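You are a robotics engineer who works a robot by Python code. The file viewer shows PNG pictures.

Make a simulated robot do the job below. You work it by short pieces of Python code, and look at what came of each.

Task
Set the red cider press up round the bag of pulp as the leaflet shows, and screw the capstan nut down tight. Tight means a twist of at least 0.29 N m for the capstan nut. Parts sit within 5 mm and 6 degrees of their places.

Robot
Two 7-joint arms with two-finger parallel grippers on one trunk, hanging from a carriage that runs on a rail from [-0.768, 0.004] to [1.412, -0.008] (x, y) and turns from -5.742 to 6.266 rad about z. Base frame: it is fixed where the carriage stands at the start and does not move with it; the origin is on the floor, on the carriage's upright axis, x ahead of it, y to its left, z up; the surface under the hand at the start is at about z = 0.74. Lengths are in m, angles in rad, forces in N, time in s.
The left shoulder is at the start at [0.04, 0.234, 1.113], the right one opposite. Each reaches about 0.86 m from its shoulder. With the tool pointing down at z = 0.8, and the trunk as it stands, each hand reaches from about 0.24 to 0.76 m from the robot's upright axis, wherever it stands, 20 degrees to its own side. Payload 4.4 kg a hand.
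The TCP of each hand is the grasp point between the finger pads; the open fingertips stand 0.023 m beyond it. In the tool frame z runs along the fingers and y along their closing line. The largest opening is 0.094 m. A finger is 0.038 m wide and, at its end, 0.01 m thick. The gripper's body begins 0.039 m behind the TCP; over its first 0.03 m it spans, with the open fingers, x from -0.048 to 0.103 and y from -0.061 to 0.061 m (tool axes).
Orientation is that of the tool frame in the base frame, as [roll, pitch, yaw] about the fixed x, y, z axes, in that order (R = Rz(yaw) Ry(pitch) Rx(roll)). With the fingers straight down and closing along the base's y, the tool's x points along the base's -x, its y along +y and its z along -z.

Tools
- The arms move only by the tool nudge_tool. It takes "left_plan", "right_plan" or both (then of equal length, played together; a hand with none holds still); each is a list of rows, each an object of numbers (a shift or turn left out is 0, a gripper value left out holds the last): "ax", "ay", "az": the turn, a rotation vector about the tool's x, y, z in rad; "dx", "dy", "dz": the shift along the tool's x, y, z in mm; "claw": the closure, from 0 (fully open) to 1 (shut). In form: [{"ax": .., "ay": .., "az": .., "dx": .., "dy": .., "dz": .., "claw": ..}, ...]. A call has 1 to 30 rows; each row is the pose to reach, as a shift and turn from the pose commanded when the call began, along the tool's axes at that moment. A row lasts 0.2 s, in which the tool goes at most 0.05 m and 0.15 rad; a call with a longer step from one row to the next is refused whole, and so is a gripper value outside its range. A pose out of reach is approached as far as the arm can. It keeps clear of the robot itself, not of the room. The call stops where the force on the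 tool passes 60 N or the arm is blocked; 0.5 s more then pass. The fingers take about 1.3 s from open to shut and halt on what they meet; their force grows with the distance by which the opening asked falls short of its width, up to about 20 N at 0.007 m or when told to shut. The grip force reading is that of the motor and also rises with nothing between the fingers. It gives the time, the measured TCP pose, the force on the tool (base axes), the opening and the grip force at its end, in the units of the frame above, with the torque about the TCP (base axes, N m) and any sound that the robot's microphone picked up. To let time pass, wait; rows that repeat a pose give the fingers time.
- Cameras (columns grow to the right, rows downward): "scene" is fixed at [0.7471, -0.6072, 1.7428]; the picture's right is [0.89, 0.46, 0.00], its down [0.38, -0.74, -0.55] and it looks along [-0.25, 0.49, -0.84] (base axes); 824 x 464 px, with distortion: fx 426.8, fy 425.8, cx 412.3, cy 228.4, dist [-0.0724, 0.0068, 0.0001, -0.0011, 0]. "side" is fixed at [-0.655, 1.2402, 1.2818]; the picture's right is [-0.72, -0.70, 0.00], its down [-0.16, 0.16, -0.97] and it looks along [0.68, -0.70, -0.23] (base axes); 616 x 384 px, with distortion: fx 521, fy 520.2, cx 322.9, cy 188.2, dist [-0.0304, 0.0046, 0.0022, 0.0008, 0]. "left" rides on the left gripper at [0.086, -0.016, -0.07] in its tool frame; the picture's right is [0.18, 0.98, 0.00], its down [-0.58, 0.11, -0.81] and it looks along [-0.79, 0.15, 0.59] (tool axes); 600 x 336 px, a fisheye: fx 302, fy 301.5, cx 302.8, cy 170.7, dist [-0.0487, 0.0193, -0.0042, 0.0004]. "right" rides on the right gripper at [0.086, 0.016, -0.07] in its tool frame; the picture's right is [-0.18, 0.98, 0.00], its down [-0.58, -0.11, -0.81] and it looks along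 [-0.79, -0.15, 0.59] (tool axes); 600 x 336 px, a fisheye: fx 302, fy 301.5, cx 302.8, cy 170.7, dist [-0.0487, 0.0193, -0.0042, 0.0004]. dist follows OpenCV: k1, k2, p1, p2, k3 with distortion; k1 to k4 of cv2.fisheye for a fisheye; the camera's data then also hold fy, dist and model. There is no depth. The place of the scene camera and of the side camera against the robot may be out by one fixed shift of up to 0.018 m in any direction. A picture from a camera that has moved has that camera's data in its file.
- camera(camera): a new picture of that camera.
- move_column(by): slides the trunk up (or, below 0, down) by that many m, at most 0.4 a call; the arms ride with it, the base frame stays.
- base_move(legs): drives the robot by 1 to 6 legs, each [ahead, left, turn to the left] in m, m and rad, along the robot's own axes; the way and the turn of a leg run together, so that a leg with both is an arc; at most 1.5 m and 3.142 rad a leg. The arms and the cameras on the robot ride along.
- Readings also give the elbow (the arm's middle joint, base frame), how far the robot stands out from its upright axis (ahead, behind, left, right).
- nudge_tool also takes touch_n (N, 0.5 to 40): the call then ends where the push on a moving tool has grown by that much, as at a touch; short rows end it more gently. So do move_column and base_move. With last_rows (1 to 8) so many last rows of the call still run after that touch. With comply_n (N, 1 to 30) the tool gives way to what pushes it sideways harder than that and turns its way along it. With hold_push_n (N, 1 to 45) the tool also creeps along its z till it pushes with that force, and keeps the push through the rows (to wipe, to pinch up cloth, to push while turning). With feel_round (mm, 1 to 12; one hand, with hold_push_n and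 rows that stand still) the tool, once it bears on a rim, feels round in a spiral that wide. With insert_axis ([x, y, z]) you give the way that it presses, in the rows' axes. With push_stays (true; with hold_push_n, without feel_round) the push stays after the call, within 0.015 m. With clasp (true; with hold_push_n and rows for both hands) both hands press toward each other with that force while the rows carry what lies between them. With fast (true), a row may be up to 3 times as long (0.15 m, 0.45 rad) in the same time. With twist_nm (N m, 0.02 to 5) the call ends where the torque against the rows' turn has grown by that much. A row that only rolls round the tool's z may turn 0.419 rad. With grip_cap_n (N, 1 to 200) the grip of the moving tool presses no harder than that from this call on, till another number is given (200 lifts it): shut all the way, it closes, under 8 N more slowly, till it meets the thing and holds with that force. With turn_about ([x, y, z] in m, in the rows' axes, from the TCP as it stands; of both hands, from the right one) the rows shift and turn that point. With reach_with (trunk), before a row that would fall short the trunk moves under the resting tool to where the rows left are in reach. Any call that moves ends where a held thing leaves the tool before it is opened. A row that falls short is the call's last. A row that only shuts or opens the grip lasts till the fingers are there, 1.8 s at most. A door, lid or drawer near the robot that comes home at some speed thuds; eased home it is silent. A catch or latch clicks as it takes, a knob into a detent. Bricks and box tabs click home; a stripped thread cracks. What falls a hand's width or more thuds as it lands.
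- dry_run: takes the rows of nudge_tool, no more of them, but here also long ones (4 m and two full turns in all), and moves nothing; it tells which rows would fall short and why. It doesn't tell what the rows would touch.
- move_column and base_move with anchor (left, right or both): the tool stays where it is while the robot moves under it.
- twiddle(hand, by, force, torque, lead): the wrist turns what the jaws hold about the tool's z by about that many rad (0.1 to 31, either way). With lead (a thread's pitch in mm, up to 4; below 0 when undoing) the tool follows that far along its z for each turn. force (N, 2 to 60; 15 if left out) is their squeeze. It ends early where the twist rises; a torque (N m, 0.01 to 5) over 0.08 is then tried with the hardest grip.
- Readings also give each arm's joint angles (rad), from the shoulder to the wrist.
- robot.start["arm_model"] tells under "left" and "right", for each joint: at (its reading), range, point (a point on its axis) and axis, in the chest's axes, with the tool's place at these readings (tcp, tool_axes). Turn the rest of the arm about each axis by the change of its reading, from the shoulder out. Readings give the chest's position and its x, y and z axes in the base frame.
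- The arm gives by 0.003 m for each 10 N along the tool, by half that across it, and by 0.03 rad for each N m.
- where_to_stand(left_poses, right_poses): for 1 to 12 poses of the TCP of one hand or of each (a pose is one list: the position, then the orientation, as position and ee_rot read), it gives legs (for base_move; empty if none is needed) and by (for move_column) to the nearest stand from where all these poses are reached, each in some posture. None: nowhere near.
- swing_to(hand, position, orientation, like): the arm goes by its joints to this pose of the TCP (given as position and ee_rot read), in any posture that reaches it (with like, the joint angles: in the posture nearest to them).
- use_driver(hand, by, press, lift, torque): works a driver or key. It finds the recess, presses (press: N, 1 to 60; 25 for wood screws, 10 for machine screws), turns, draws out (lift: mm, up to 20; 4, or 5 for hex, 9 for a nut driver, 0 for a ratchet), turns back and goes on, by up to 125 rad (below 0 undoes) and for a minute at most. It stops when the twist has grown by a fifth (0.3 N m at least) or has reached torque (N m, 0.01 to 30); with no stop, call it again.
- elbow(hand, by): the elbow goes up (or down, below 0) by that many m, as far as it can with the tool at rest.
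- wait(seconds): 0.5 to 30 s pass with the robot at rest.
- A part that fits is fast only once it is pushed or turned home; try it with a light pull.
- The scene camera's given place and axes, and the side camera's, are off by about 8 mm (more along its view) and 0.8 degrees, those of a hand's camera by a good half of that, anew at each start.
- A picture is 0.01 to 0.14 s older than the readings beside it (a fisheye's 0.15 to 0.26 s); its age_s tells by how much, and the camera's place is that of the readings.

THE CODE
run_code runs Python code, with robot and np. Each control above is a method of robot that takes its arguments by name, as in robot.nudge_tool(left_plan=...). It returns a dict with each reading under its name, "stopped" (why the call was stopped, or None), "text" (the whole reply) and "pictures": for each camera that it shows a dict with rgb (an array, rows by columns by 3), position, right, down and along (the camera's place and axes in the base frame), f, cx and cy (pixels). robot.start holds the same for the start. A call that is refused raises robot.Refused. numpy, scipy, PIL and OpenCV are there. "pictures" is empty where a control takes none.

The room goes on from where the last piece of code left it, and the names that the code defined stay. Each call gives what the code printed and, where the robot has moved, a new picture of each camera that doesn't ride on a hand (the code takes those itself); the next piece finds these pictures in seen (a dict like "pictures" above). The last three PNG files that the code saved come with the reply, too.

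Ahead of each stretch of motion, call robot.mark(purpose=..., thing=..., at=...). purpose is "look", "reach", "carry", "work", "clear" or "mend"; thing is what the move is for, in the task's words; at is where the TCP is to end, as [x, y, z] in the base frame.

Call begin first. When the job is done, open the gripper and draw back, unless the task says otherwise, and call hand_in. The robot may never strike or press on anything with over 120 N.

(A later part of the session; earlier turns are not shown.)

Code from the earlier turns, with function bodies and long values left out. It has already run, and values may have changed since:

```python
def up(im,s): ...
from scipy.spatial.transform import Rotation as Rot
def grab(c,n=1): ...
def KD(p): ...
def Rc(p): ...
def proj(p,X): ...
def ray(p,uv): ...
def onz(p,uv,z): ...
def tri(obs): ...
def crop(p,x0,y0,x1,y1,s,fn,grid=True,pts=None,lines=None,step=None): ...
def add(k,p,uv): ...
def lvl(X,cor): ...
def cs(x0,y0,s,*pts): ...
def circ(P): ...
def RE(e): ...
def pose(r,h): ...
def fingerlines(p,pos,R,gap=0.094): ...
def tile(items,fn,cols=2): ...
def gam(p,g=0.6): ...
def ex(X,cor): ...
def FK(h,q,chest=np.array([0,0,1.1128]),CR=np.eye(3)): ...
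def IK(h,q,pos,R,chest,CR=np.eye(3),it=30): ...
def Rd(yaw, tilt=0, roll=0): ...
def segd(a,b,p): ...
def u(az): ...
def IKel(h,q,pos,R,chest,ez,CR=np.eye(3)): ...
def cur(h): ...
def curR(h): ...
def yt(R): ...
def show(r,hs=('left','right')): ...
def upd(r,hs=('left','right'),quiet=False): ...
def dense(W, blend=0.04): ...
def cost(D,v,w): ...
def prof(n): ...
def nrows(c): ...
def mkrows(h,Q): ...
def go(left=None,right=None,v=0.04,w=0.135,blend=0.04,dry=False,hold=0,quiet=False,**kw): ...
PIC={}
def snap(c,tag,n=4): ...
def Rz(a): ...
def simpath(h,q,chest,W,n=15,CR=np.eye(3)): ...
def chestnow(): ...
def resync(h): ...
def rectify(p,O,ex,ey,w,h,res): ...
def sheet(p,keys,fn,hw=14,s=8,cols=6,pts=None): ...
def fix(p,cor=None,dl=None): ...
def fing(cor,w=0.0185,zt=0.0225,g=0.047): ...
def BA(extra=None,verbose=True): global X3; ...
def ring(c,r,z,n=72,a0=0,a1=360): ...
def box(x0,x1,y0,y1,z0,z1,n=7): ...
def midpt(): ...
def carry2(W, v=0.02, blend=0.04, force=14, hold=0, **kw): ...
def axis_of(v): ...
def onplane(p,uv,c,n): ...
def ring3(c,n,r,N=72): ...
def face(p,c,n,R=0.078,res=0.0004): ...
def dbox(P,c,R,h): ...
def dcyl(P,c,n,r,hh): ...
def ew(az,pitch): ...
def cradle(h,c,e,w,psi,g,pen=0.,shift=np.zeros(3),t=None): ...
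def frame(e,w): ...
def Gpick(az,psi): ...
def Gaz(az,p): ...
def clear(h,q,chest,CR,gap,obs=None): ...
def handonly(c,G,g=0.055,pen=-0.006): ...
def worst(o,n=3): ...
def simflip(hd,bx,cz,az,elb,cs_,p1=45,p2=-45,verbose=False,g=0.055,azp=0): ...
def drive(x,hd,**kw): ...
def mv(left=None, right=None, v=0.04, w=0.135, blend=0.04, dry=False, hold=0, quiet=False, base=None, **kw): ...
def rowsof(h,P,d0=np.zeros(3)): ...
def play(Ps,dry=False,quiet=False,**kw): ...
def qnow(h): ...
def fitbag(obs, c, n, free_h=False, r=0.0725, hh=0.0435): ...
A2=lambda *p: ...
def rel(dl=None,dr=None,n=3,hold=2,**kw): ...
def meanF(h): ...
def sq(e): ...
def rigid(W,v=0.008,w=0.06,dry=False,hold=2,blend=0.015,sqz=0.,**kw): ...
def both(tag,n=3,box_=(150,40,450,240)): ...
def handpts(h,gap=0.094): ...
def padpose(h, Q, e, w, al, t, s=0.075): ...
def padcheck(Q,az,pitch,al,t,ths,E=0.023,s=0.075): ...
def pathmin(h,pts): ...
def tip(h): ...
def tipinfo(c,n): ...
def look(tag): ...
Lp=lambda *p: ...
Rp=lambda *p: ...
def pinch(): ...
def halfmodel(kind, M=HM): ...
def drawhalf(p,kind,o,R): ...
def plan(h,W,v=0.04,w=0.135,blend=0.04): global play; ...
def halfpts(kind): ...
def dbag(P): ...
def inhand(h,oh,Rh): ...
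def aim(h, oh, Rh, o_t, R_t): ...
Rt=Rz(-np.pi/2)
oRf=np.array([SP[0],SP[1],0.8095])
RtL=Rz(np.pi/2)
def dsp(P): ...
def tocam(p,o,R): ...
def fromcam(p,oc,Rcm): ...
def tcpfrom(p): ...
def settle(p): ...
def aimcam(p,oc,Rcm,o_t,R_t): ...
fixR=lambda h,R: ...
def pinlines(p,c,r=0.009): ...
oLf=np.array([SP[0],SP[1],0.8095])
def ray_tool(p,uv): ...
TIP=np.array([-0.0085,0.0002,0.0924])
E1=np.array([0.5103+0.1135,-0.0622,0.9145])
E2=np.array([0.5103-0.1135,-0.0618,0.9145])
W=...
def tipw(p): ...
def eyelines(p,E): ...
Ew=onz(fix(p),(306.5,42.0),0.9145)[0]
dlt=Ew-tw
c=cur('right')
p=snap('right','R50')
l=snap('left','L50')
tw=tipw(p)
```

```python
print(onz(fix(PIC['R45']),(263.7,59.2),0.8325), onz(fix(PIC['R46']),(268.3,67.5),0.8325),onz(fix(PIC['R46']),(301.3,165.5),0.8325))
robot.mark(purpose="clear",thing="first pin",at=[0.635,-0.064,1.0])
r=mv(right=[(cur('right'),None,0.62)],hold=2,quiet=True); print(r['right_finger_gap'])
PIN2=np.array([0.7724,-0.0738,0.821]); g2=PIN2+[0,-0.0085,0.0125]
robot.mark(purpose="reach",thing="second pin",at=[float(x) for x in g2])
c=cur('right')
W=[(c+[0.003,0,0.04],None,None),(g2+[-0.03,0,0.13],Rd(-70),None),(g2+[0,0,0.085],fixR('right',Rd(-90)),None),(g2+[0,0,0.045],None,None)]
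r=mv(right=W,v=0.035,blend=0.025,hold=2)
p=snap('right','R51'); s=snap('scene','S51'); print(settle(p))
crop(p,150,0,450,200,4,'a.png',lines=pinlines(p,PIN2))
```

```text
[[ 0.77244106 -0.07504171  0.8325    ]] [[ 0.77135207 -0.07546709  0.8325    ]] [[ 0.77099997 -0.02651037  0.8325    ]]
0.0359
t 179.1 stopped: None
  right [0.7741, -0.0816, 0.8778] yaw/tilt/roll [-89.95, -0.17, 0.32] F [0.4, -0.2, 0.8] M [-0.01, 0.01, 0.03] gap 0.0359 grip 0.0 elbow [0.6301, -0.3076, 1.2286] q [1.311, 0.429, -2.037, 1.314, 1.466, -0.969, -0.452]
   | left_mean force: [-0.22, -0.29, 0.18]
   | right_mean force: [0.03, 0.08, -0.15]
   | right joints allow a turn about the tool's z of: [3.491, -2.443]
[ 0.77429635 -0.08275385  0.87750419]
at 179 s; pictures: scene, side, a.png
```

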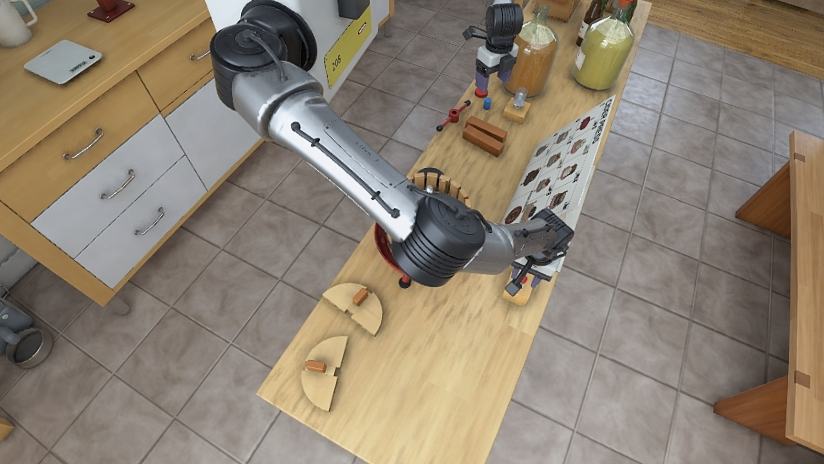

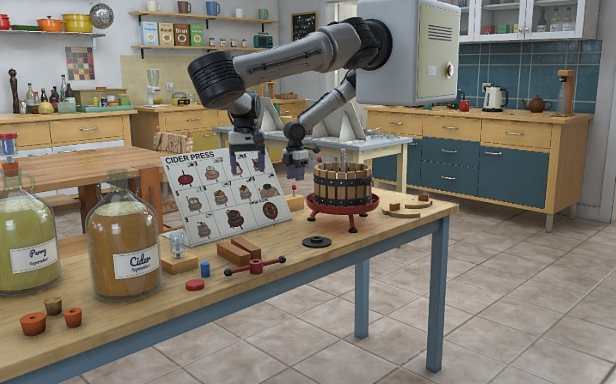

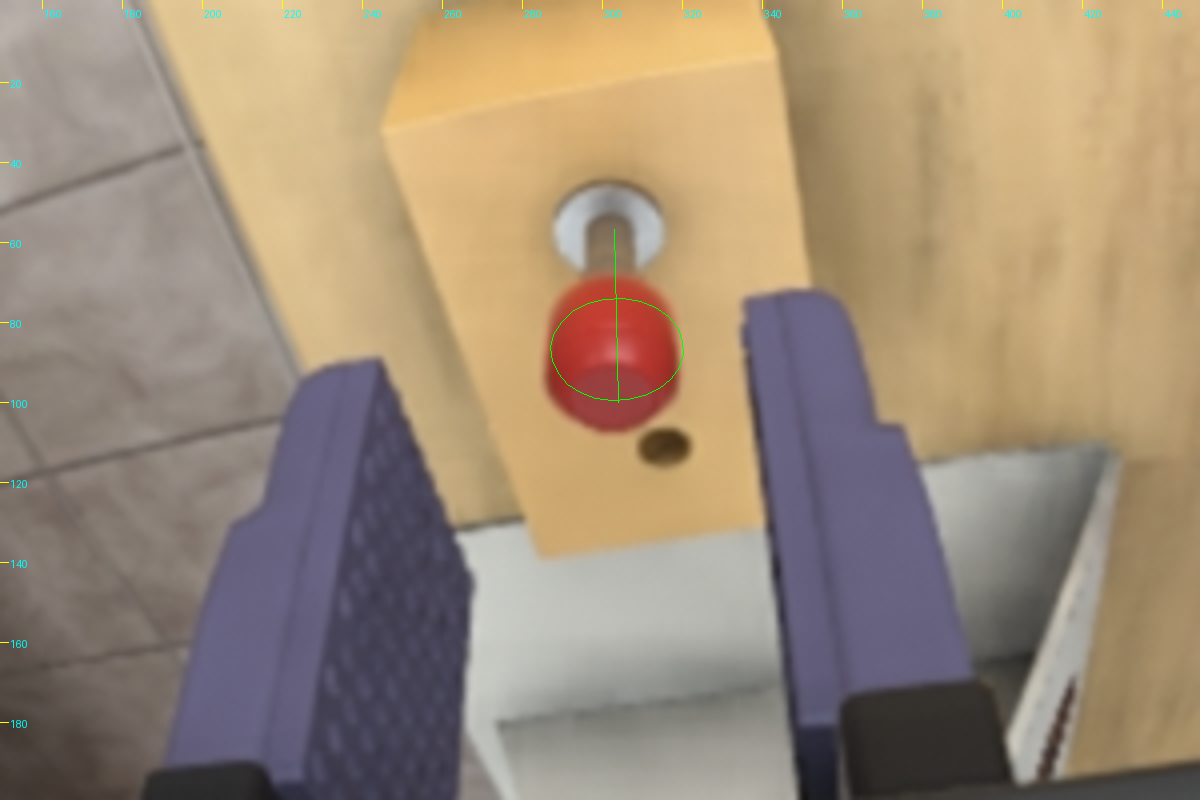

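```python
r=mv(right=[(np.array([0.7728,-0.0828,0.8325]),None,0.68)],v=0.015,quiet=True,hold=1)
p=snap('right','R52'); print(settle(p))
r=mv(right=[(cur('right'),None,1.0)],hold=3)
p=snap('right','R53'); print(settle(p))
crop(p,220,30,380,230,4,'a.png')
ch,CR=chestnow()
for up_ in (0.10,0.13,0.16):
    q=qnow('right'); c=cur('right')+[0,0,up_]; out=[]
    Rg=Rd(-180); Ph=E2+[-0.002,0,0.016]-Rg@TIP
    way=[(c,-90),(np.array([0.66,-0.14,1.055]),-120),(np.array([0.50,-0.14,1.055]),-160),(Ph+[-0.005,-0.015,0.03],-180),(Ph,-180),(Ph-[0,0,0.065],-180)]
    for (a,ya),(b,yb) in zip(way[:-1],way[1:]):
        for s_ in np.linspace(0.2,1,5):
            q,e=IK('right',q,a+(b-a)*s_,Rd(ya+(yb-ya)*s_),ch+[0,0,up_],CR); out.append(np.r_[q,e])
    out=np.array(out); print(up_,out.min(0).round(2),out.max(0).round(2),worst(clear('right',q,ch+[0,0,up_],CR,0.02)), FK('right',q,ch+[0,0,up_],CR)[2][3].round(3))
```

```text
[ 0.76966567 -0.0820191   0.83188973]
t 182.3 stopped: None
  right [0.7692, -0.0808, 0.8318] yaw/tilt/roll [-89.95, -0.17, 0.32] F [0.9, 0.1, 0.8] M [-0.05, 0.0, 0.0] gap 0.0174 grip 20.2 elbow [0.6245, -0.294, 1.196] q [1.218, 0.386, -2.028, 1.197, 1.445, -0.922, -0.494]
   | left_mean force: [-0.15, -0.04, -0.05]
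   | right_mean force: [0.12, 0.03, 0.18]
   | right joints allow a turn about the tool's z of: [3.491, -2.443]
[ 0.76977889 -0.0820204   0.83199108]
0.1 [ 0.84  0.47 -2.07  1.39  0.54 -1.63 -0.27  0.  ] [ 1.44  0.81 -1.99  2.5   1.38 -0.93  2.23  0.  ] [('rH-spindle', 0.069), ('rA-spindle', 0.095), ('rH-rim', 0.104)] [ 0.545 -0.339  1.19 ]
0.13 [ 0.77  0.46 -2.07  1.37  0.5  -1.59 -0.28  0.  ] [ 1.38  0.8  -1.99  2.43  1.38 -0.92  2.16  0.  ] [('rH-spindle', 0.069), ('rA-spindle', 0.095), ('rH-rim', 0.104)] [ 0.529 -0.343  1.206]
0.16 [ 0.71  0.46 -2.08  1.35  0.46 -1.54 -0.28  0.  ] [ 1.33  0.79 -1.98  2.35  1.38 -0.92  2.1   0.  ] [('rH-spindle', 0.069), ('rA-spindle', 0.095), ('rH-rim', 0.104)] [ 0.513 -0.345  1.222]
at 182 s; pictures: scene, side, a.png
```

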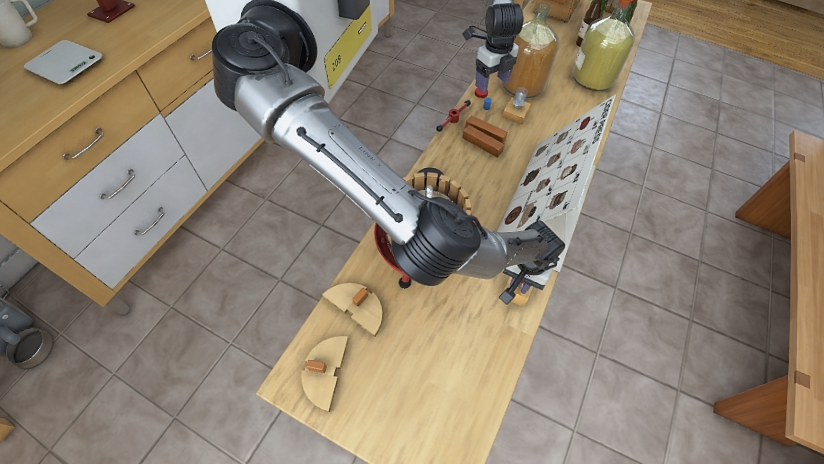

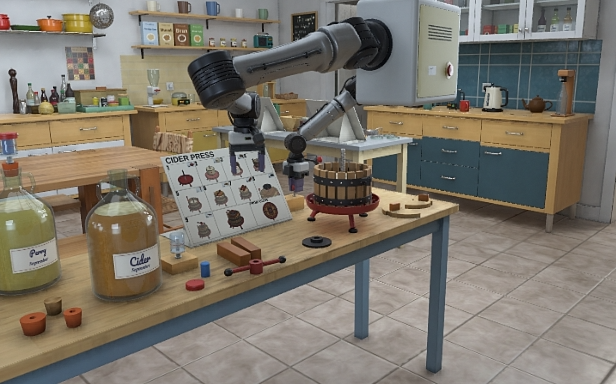

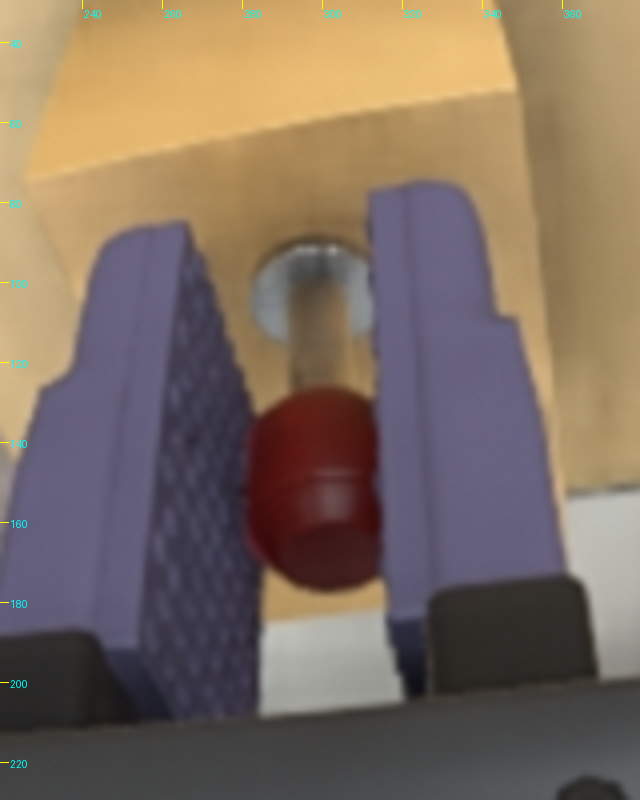

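```python
robot.mark(purpose="carry",thing="second pin",at=[0.3883,-0.0618,0.96])
c=cur('right')
r=mv(right=[(c+[0.002,0,0.004],None,None),(c+[0.002,0,0.03],None,None)],v=0.012,blend=0.003,quiet=True)
print(r['right_ft_force'])
r=upd(robot.move_column(by=0.14))
p=snap('right','R54'); print(settle(p)); s=snap('scene','S54')
crop(p,220,0,380,200,5,'a.png')
print(chestnow())
```

```text
[0.6, 1.1, -1.0]
t 185.8 stopped: None
  left [0.4955, 0.3578, 1.1486] yaw/tilt/roll [150.57, 0.34, -0.15] F [-0.7, 0.7, 0.8] M [0.0, -0.04, -0.01] gap 0.0664 grip 0.0 elbow [0.2875, 0.5936, 1.391] q [0.953, 1.243, -1.429, 2.285, 1.124, -1.361, 0.414]
  right [0.7727, -0.0827, 1.0015] yaw/tilt/roll [-89.95, -0.17, 0.44] F [0.2, 0.9, -0.1] M [0.01, -0.02, 0.03] gap 0.0173 grip 20.6 elbow [0.6317, -0.2991, 1.3562] q [1.283, 0.415, -2.039, 1.274, 1.463, -0.949, -0.466]
[ 0.77339894 -0.08353029  1.00162266]
(array([ 0.2053, -0.0015,  1.4724]), array([[ 9.891e-01, -1.471e-01,  2.000e-04],
       [ 1.471e-01,  9.891e-01,  0.000e+00],
       [-2.000e-04,  0.000e+00,  1.000e+00]]))
at 186 s; pictures: scene, side, a.png
```

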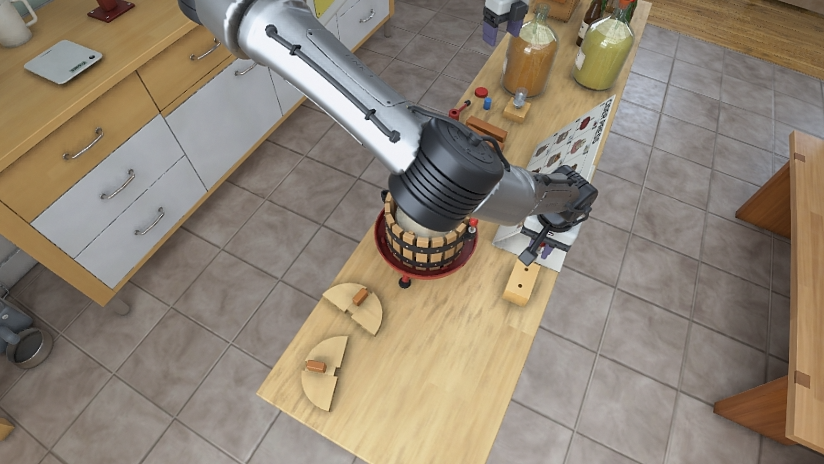

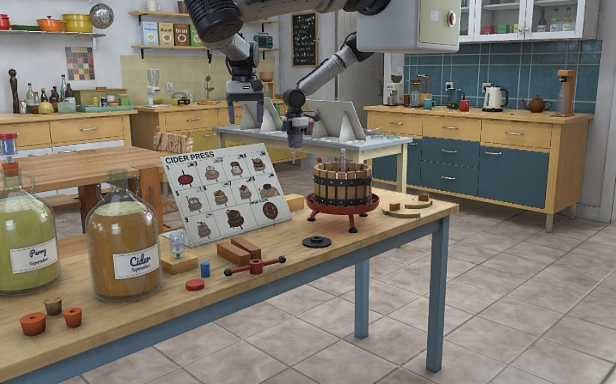

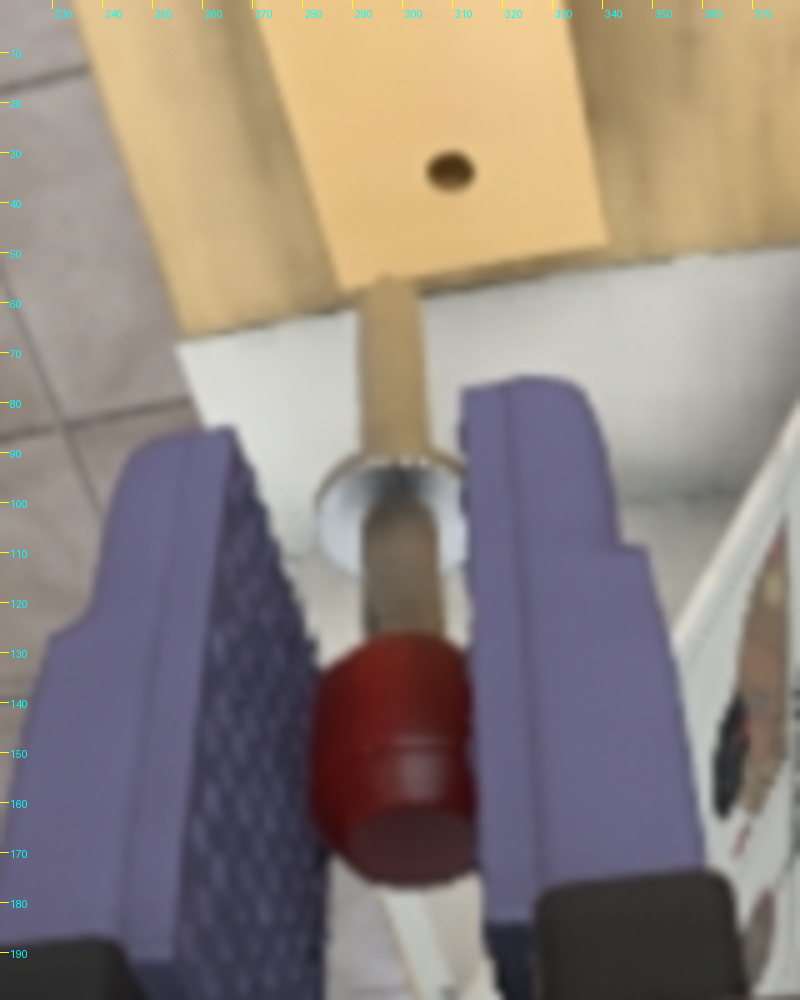

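```python
def at_toolz(p,uv,z): o_,d_=ray_tool(p,uv); return o_+d_*(z-o_[2])/d_[2]
HEAD2=at_toolz(p,(301,152),0.0105); TIP=at_toolz(p,(296.8,53.5),0.092); print(HEAD2,TIP,at_toolz(p,(298.8,102.5),0.0433))
ax=(TIP-HEAD2)/np.linalg.norm(TIP-HEAD2); tilt=np.cross(ax,[0,0,1]); print(np.degrees(tilt))
Rg=Rd(-180)@Rot.from_rotvec([tilt[0],0,0]).as_matrix(); print(Rg@ax)
E2=np.array([0.5103-0.1135,-0.0615,0.9145])
Ph=E2+[-0.003,0,0.016]-Rg@TIP; c=cur('right')
W=[(np.array([0.67,-0.135,1.055]),Rd(-115),None),(np.array([0.50,-0.14,1.06]),Rd(-155),None),(Ph+[-0.005,-0.012,0.03],fixR('right',Rg),None),(Ph,None,None)]
ch,CR=chestnow(); q=qnow('right')
for Pp,R,cl in plan('right',W,v=0.035,blend=0.03):
    q,e=IK('right',q,Pp,R,ch,CR); print((Pp+R@TIP).round(3),worst(clear('right',q,ch,CR,0.02),2),q.round(2))
rr=mv(right=W,v=0.035,blend=0.03,dry=True)
```

```text
[-0.01021639  0.000104    0.0105    ] [-0.0094866  -0.00241537  0.092     ] [-0.00974211 -0.00092083  0.0433    ]
[-1.77023658 -0.51278668  0.        ]
[-8.94981595e-03 -6.15550263e-06 -9.99959950e-01]
[ 0.766 -0.079  0.914] [('rH-leaflet', 0.094), ('rA-leaflet', 0.133)] [ 1.3   0.44 -2.05  1.33  1.44 -0.95 -0.4 ]
[ 0.747 -0.089  0.925] [('rH-leaflet', 0.115), ('rA-leaflet', 0.153)] [ 1.32  0.5  -2.07  1.45  1.39 -0.95 -0.24]
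[ 0.721 -0.103  0.939] [('rH-leaflet', 0.144), ('rH-spindle', 0.16)] [ 1.35  0.57 -2.08  1.6   1.33 -0.96 -0.03]
[ 0.696 -0.117  0.952] [('rH-spindle', 0.147), ('rH-leaflet', 0.174)] [ 1.37  0.64 -2.09  1.74  1.26 -0.98  0.17]
[ 0.667 -0.126  0.962] [('rH-spindle', 0.134), ('rA-spindle', 0.188)] [ 1.38  0.69 -2.1   1.86  1.19 -1.01  0.37]
[ 0.638 -0.13   0.964] [('rH-spindle', 0.118), ('rA-spindle', 0.172)] [ 1.36  0.72 -2.1   1.96  1.12 -1.04  0.59]
[ 0.607 -0.132  0.965] [('rH-spindle', 0.095), ('rA-spindle', 0.159)] [ 1.33  0.75 -2.09  2.05  1.04 -1.08  0.8 ]
[ 0.577 -0.134  0.966] [('rH-spindle', 0.076), ('rA-spindle', 0.149)] [ 1.29  0.77 -2.08  2.14  0.96 -1.12  1.  ]
[ 0.547 -0.136  0.967] [('rH-spindle', 0.063), ('rA-spindle', 0.144)] [ 1.24  0.78 -2.07  2.22  0.89 -1.17  1.2 ]
[ 0.516 -0.135  0.967] [('rH-spindle', 0.055), ('rA-spindle', 0.142)] [ 1.18  0.78 -2.06  2.29  0.81 -1.23  1.4 ]
[ 0.485 -0.125  0.966] [('rH-spindle', 0.052), ('rA-spindle', 0.141)] [ 1.11  0.75 -2.05  2.34  0.75 -1.3   1.59]
[ 0.456 -0.109  0.965] [('rH-spindle', 0.06), ('rA-spindle', 0.142)] [ 1.03  0.7  -2.03  2.37  0.69 -1.37  1.77]
[ 0.427 -0.094  0.963] [('rH-spindle', 0.078), ('rA-spindle', 0.148)] [ 0.95  0.64 -2.01  2.39  0.63 -1.44  1.93]
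[ 0.399 -0.078  0.959] [('rH-spindle', 0.1), ('rA-spindle', 0.157)] [ 0.87  0.57 -2.    2.39  0.57 -1.52  2.08]
[ 0.392 -0.066  0.941] [('rH-spindle', 0.103), ('rA-spindle', 0.147)] [ 0.83  0.53 -2.    2.34  0.54 -1.51  2.12]
[ 0.394 -0.062  0.93 ] [('rH-spindle', 0.101), ('rA-spindle', 0.138)] [ 0.82  0.52 -2.    2.3   0.54 -1.49  2.11]
16 rows: every row is in reach
at 186 s; pictures: scene, side
```

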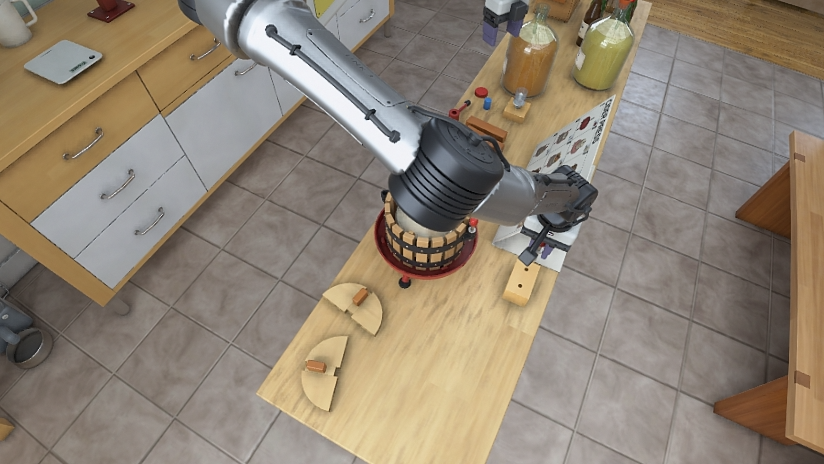

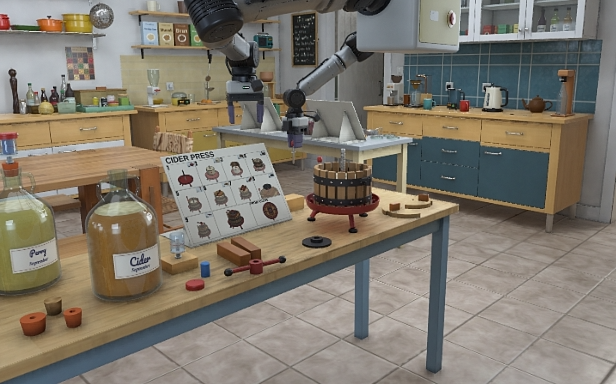

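```python
r=mv(right=W,v=0.035,blend=0.03,hold=2)
p=snap('right','R55'); d=snap('side','D55'); s=snap('scene','S55'); print(settle(p))
tw=tipw(p); print(tw,tw-E2)
crop(p,240,0,360,110,9,'a.png',lines=eyelines(p,E2),pts=proj(fix(p),np.array([tw,np.r_[tw[:2],E2[2]]])))
crop(p,0,0,600,336,2,'c.png',lines=drawhalf(p,'L',oLf,RtL)+drawhalf(p,'R',oRf,Rt))
```

```text
t 189.5 stopped: None
  right [0.3834, -0.0585, 1.0258] yaw/tilt/roll [-179.91, -0.29, 1.92] F [0.2, 0.1, -1.1] M [-0.01, -0.01, 0.01] gap 0.0173 grip 19.9 elbow [0.5391, -0.3483, 1.2266] q [0.799, 0.513, -1.97, 2.302, 0.543, -1.504, 2.107]
   | left_mean force: [-0.12, 0.29, -0.08]
   | right_mean force: [0.01, -0.06, -0.28]
   | right joints allow a turn about the tool's z of: [2.618, -5.76]
[ 0.38440993 -0.058445    1.02562326]
[ 0.3944056  -0.05778848  0.93336654] [-0.0023944   0.00371152  0.01886654]
at 190 s; pictures: scene, side, a.png, c.png
```

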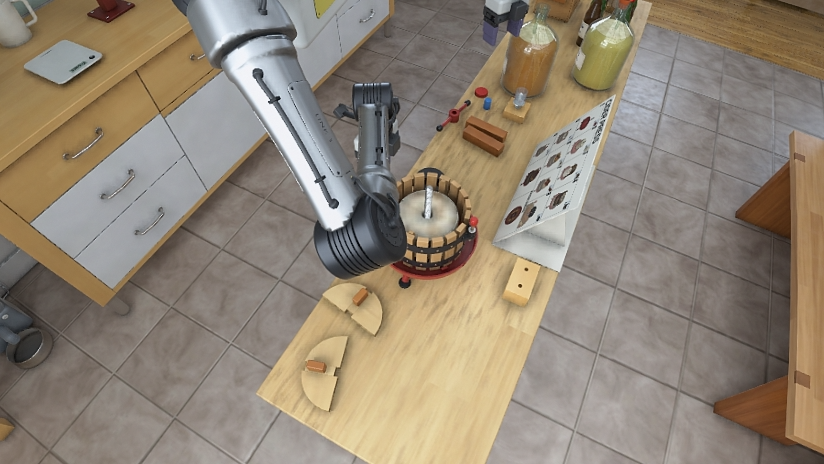

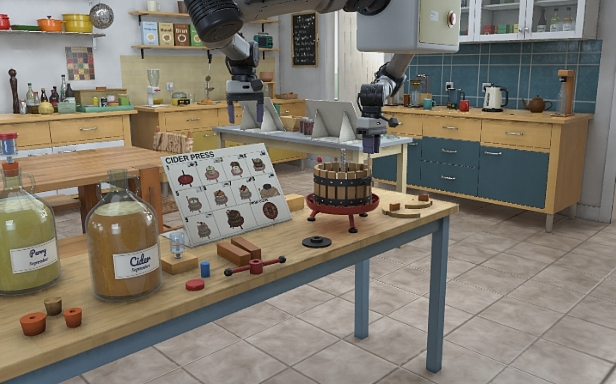

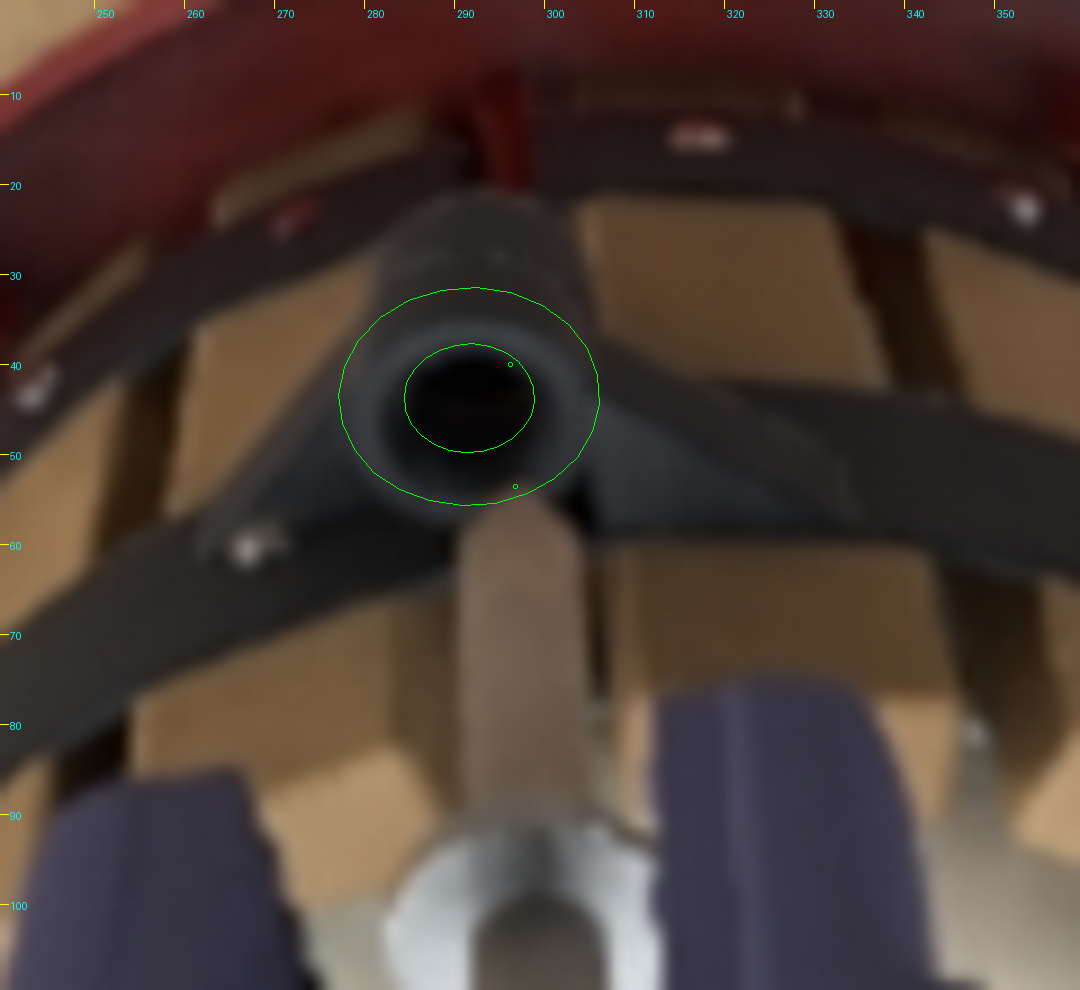

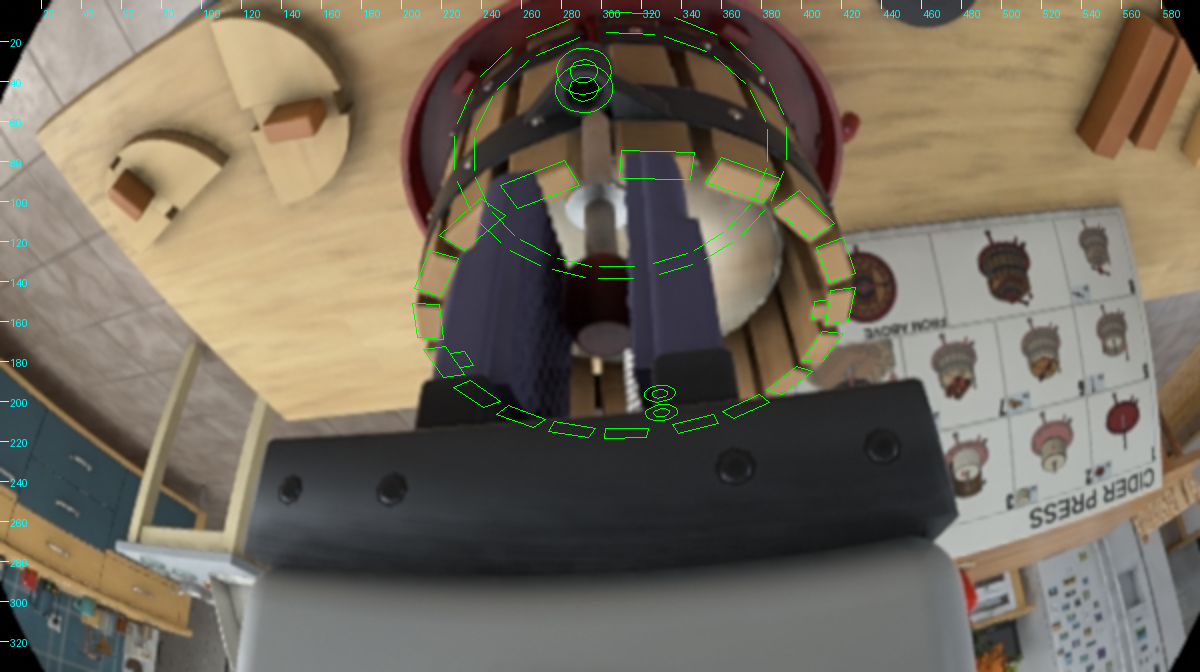

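```python
Ew2=onz(fix(p),(291.5,46.0),0.9145)[0]; dlt=Ew2-tw; print(Ew2,dlt)
c=cur('right')
r=mv(right=[(c+[dlt[0],dlt[1],-0.015],None,None)],v=0.006,hold=2)
p=snap('right','R56'); print(settle(p))
tw=tipw(p); print(tw,tw-Ew2)
crop(p,255,10,345,90,11,'a.png',lines=eyelines(p,Ew2),pts=proj(fix(p),np.array([tw,np.r_[tw[:2],E1[2]]])))
```

```text
[ 0.39855315 -0.0619773   0.9145    ] [ 0.00414756 -0.00418882 -0.01886654]
t 190.8 stopped: None
  right [0.3877, -0.0627, 1.0094] yaw/tilt/roll [-179.91, -0.29, 1.81] F [-0.1, 0.6, -0.9] M [0.02, 0.02, 0.01] gap 0.0173 grip 20.4 elbow [0.5362, -0.3575, 1.2257] q [0.801, 0.527, -1.993, 2.262, 0.527, -1.452, 2.089]
   | left_mean force: [0.34, -0.27, 0.35]
   | right_mean force: [0.22, -0.41, -0.18]
   | right joints allow a turn about the tool's z of: [2.618, -5.585]
[ 0.38820676 -0.06354616  1.00970041]
[ 0.39764223 -0.0638065   0.91791519] [-0.00091092 -0.0018292   0.00341519]
at 191 s; pictures: scene, side, a.png
```

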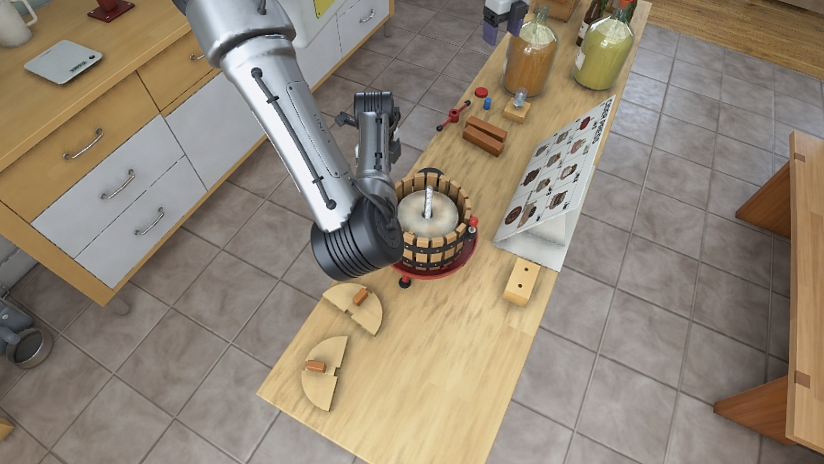

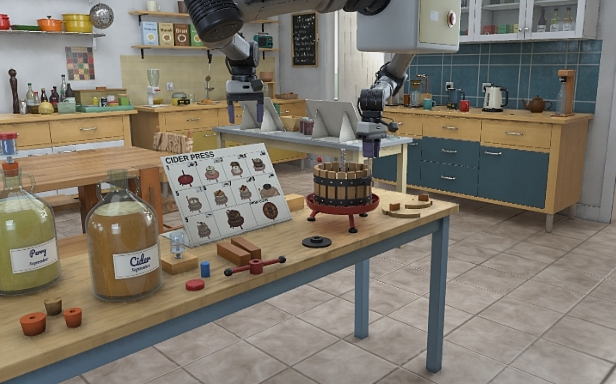

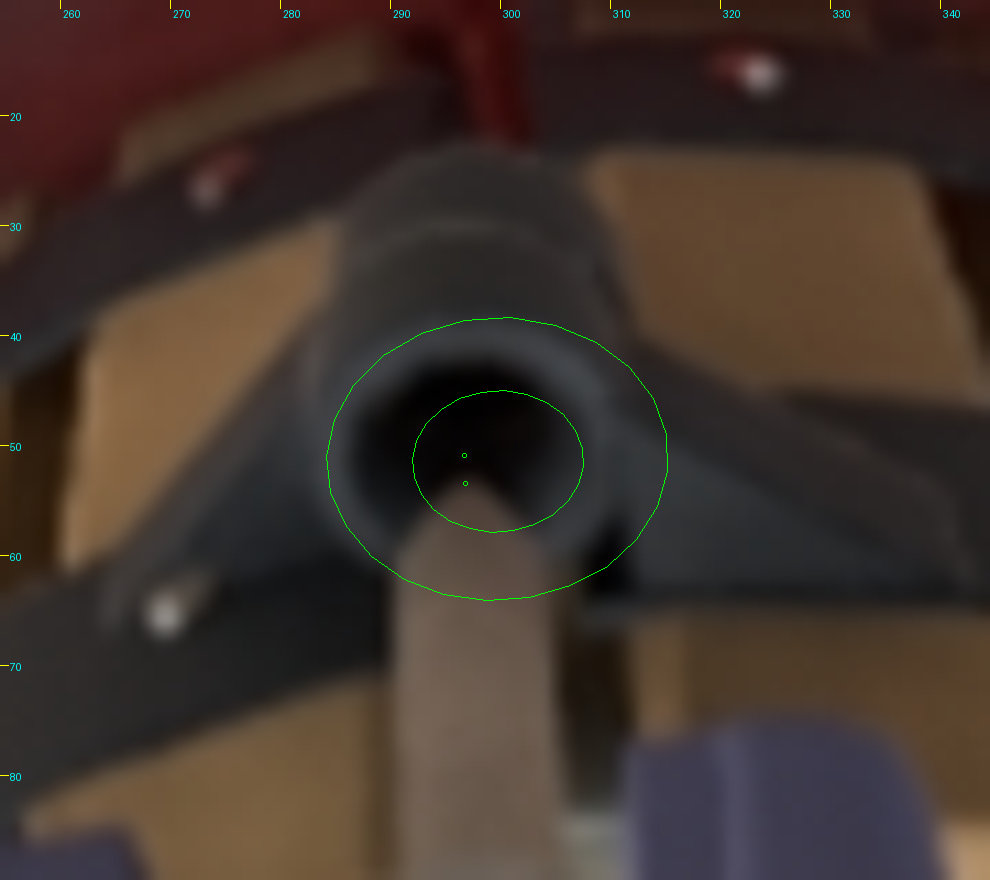

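```python
c=cur('right')
r=mv(right=[(c+[0,0,-0.056],None,None)],v=0.005,touch_n=7)
p=snap('right','R57'); d=snap('side','D57'); print(settle(p))
tw=tipw(p); print(tw,tw-Ew2)
crop(p,220,20,380,180,6,'a.png')
crop(d,300,130,400,220,9,'b.png')
```

```text
t 193.9 stopped: stopped in row 13 (right hand): the force on the tool changed by as much as was asked; the commanded pose now lies on the row's line, as far along as the tool got
  right [0.3869, -0.0609, 0.9594] yaw/tilt/roll [-179.91, -0.29, 1.92] F [-0.9, 0.8, 0.4] M [-0.04, -0.01, -0.04] gap 0.0173 grip 19.6 elbow [0.5227, -0.3524, 1.211] q [0.742, 0.51, -2.014, 2.115, 0.473, -1.346, 2.053]
   | right joints allow a turn about the tool's z of: [2.618, -5.585]
   | stopped in row 13 (right hand): the force on the tool changed by as much as was asked; the commanded pose now lies on the row's line, as far along as the tool got
[ 0.38824464 -0.06127798  0.95894287]
[ 0.3986212  -0.06099758  0.86641065] [ 6.80440151e-05  9.79713890e-04 -4.80893472e-02]
at 194 s; pictures: scene, side, a.png, b.png
```

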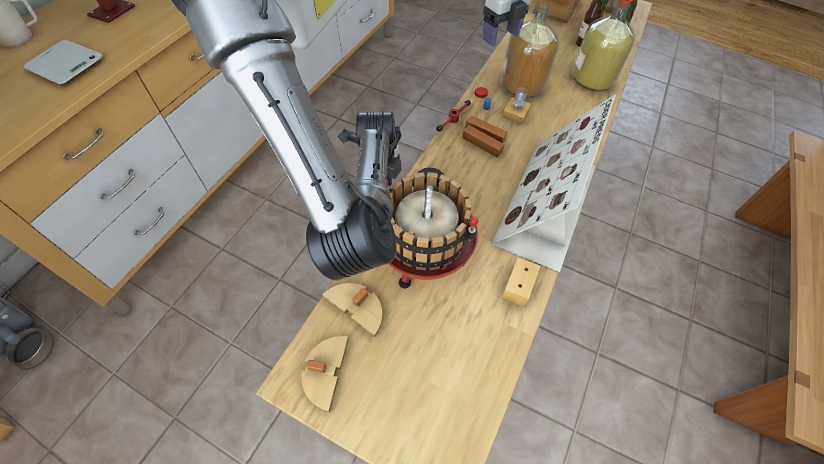

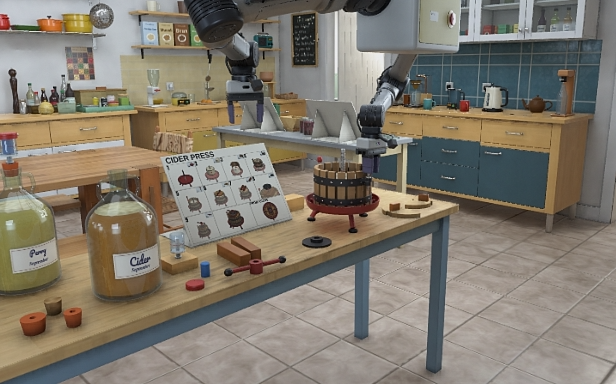

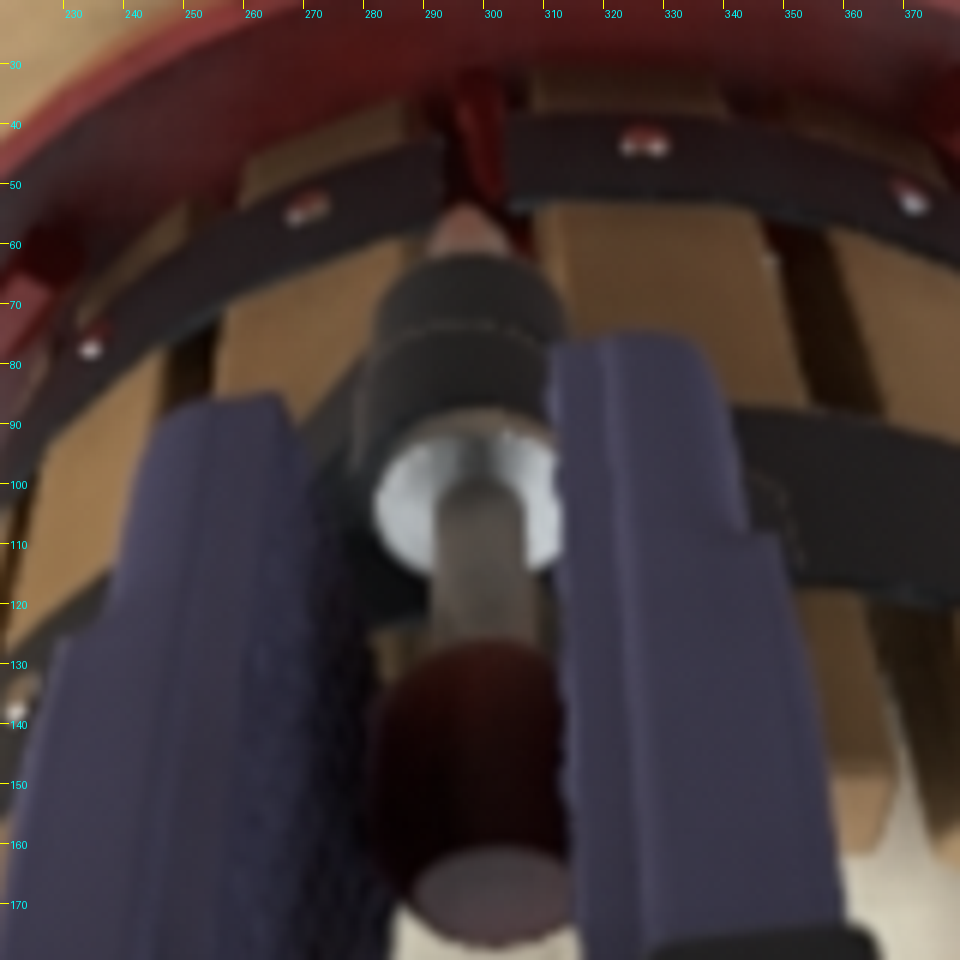

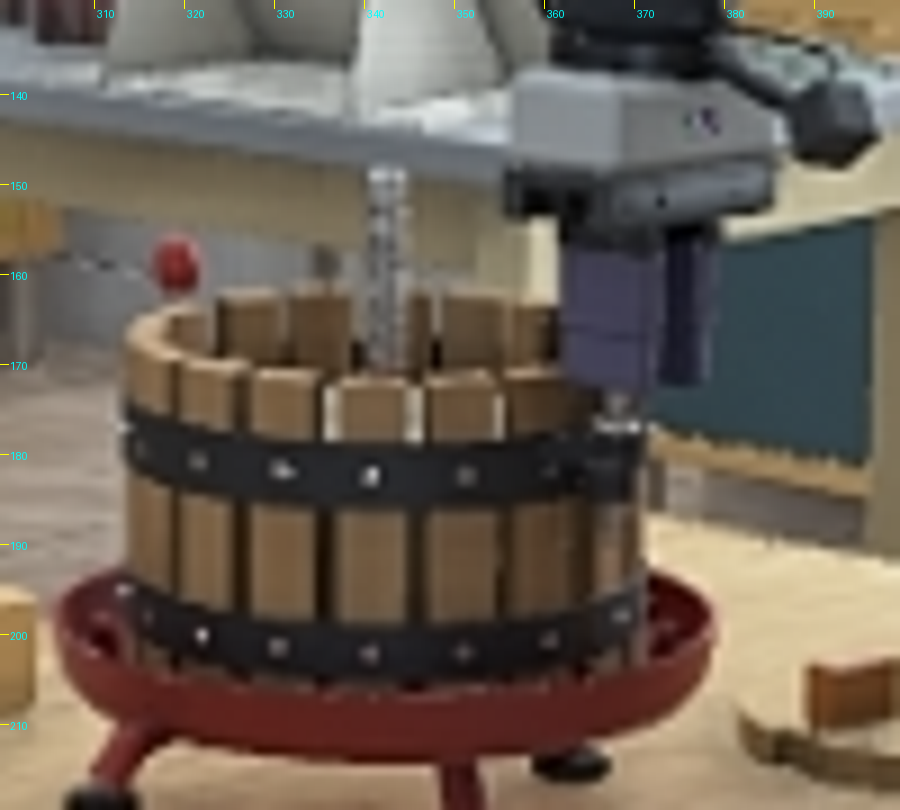

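```python
crop(PIC['R36'],355,0,525,115,7,'a.png')
crop(PIC['S39'],290,270,400,420,8,'b.png')
crop(PIC['R38'],370,0,560,150,6,'c.png')
```

```text
at 194 s; pictures: a.png, b.png, c.png
```

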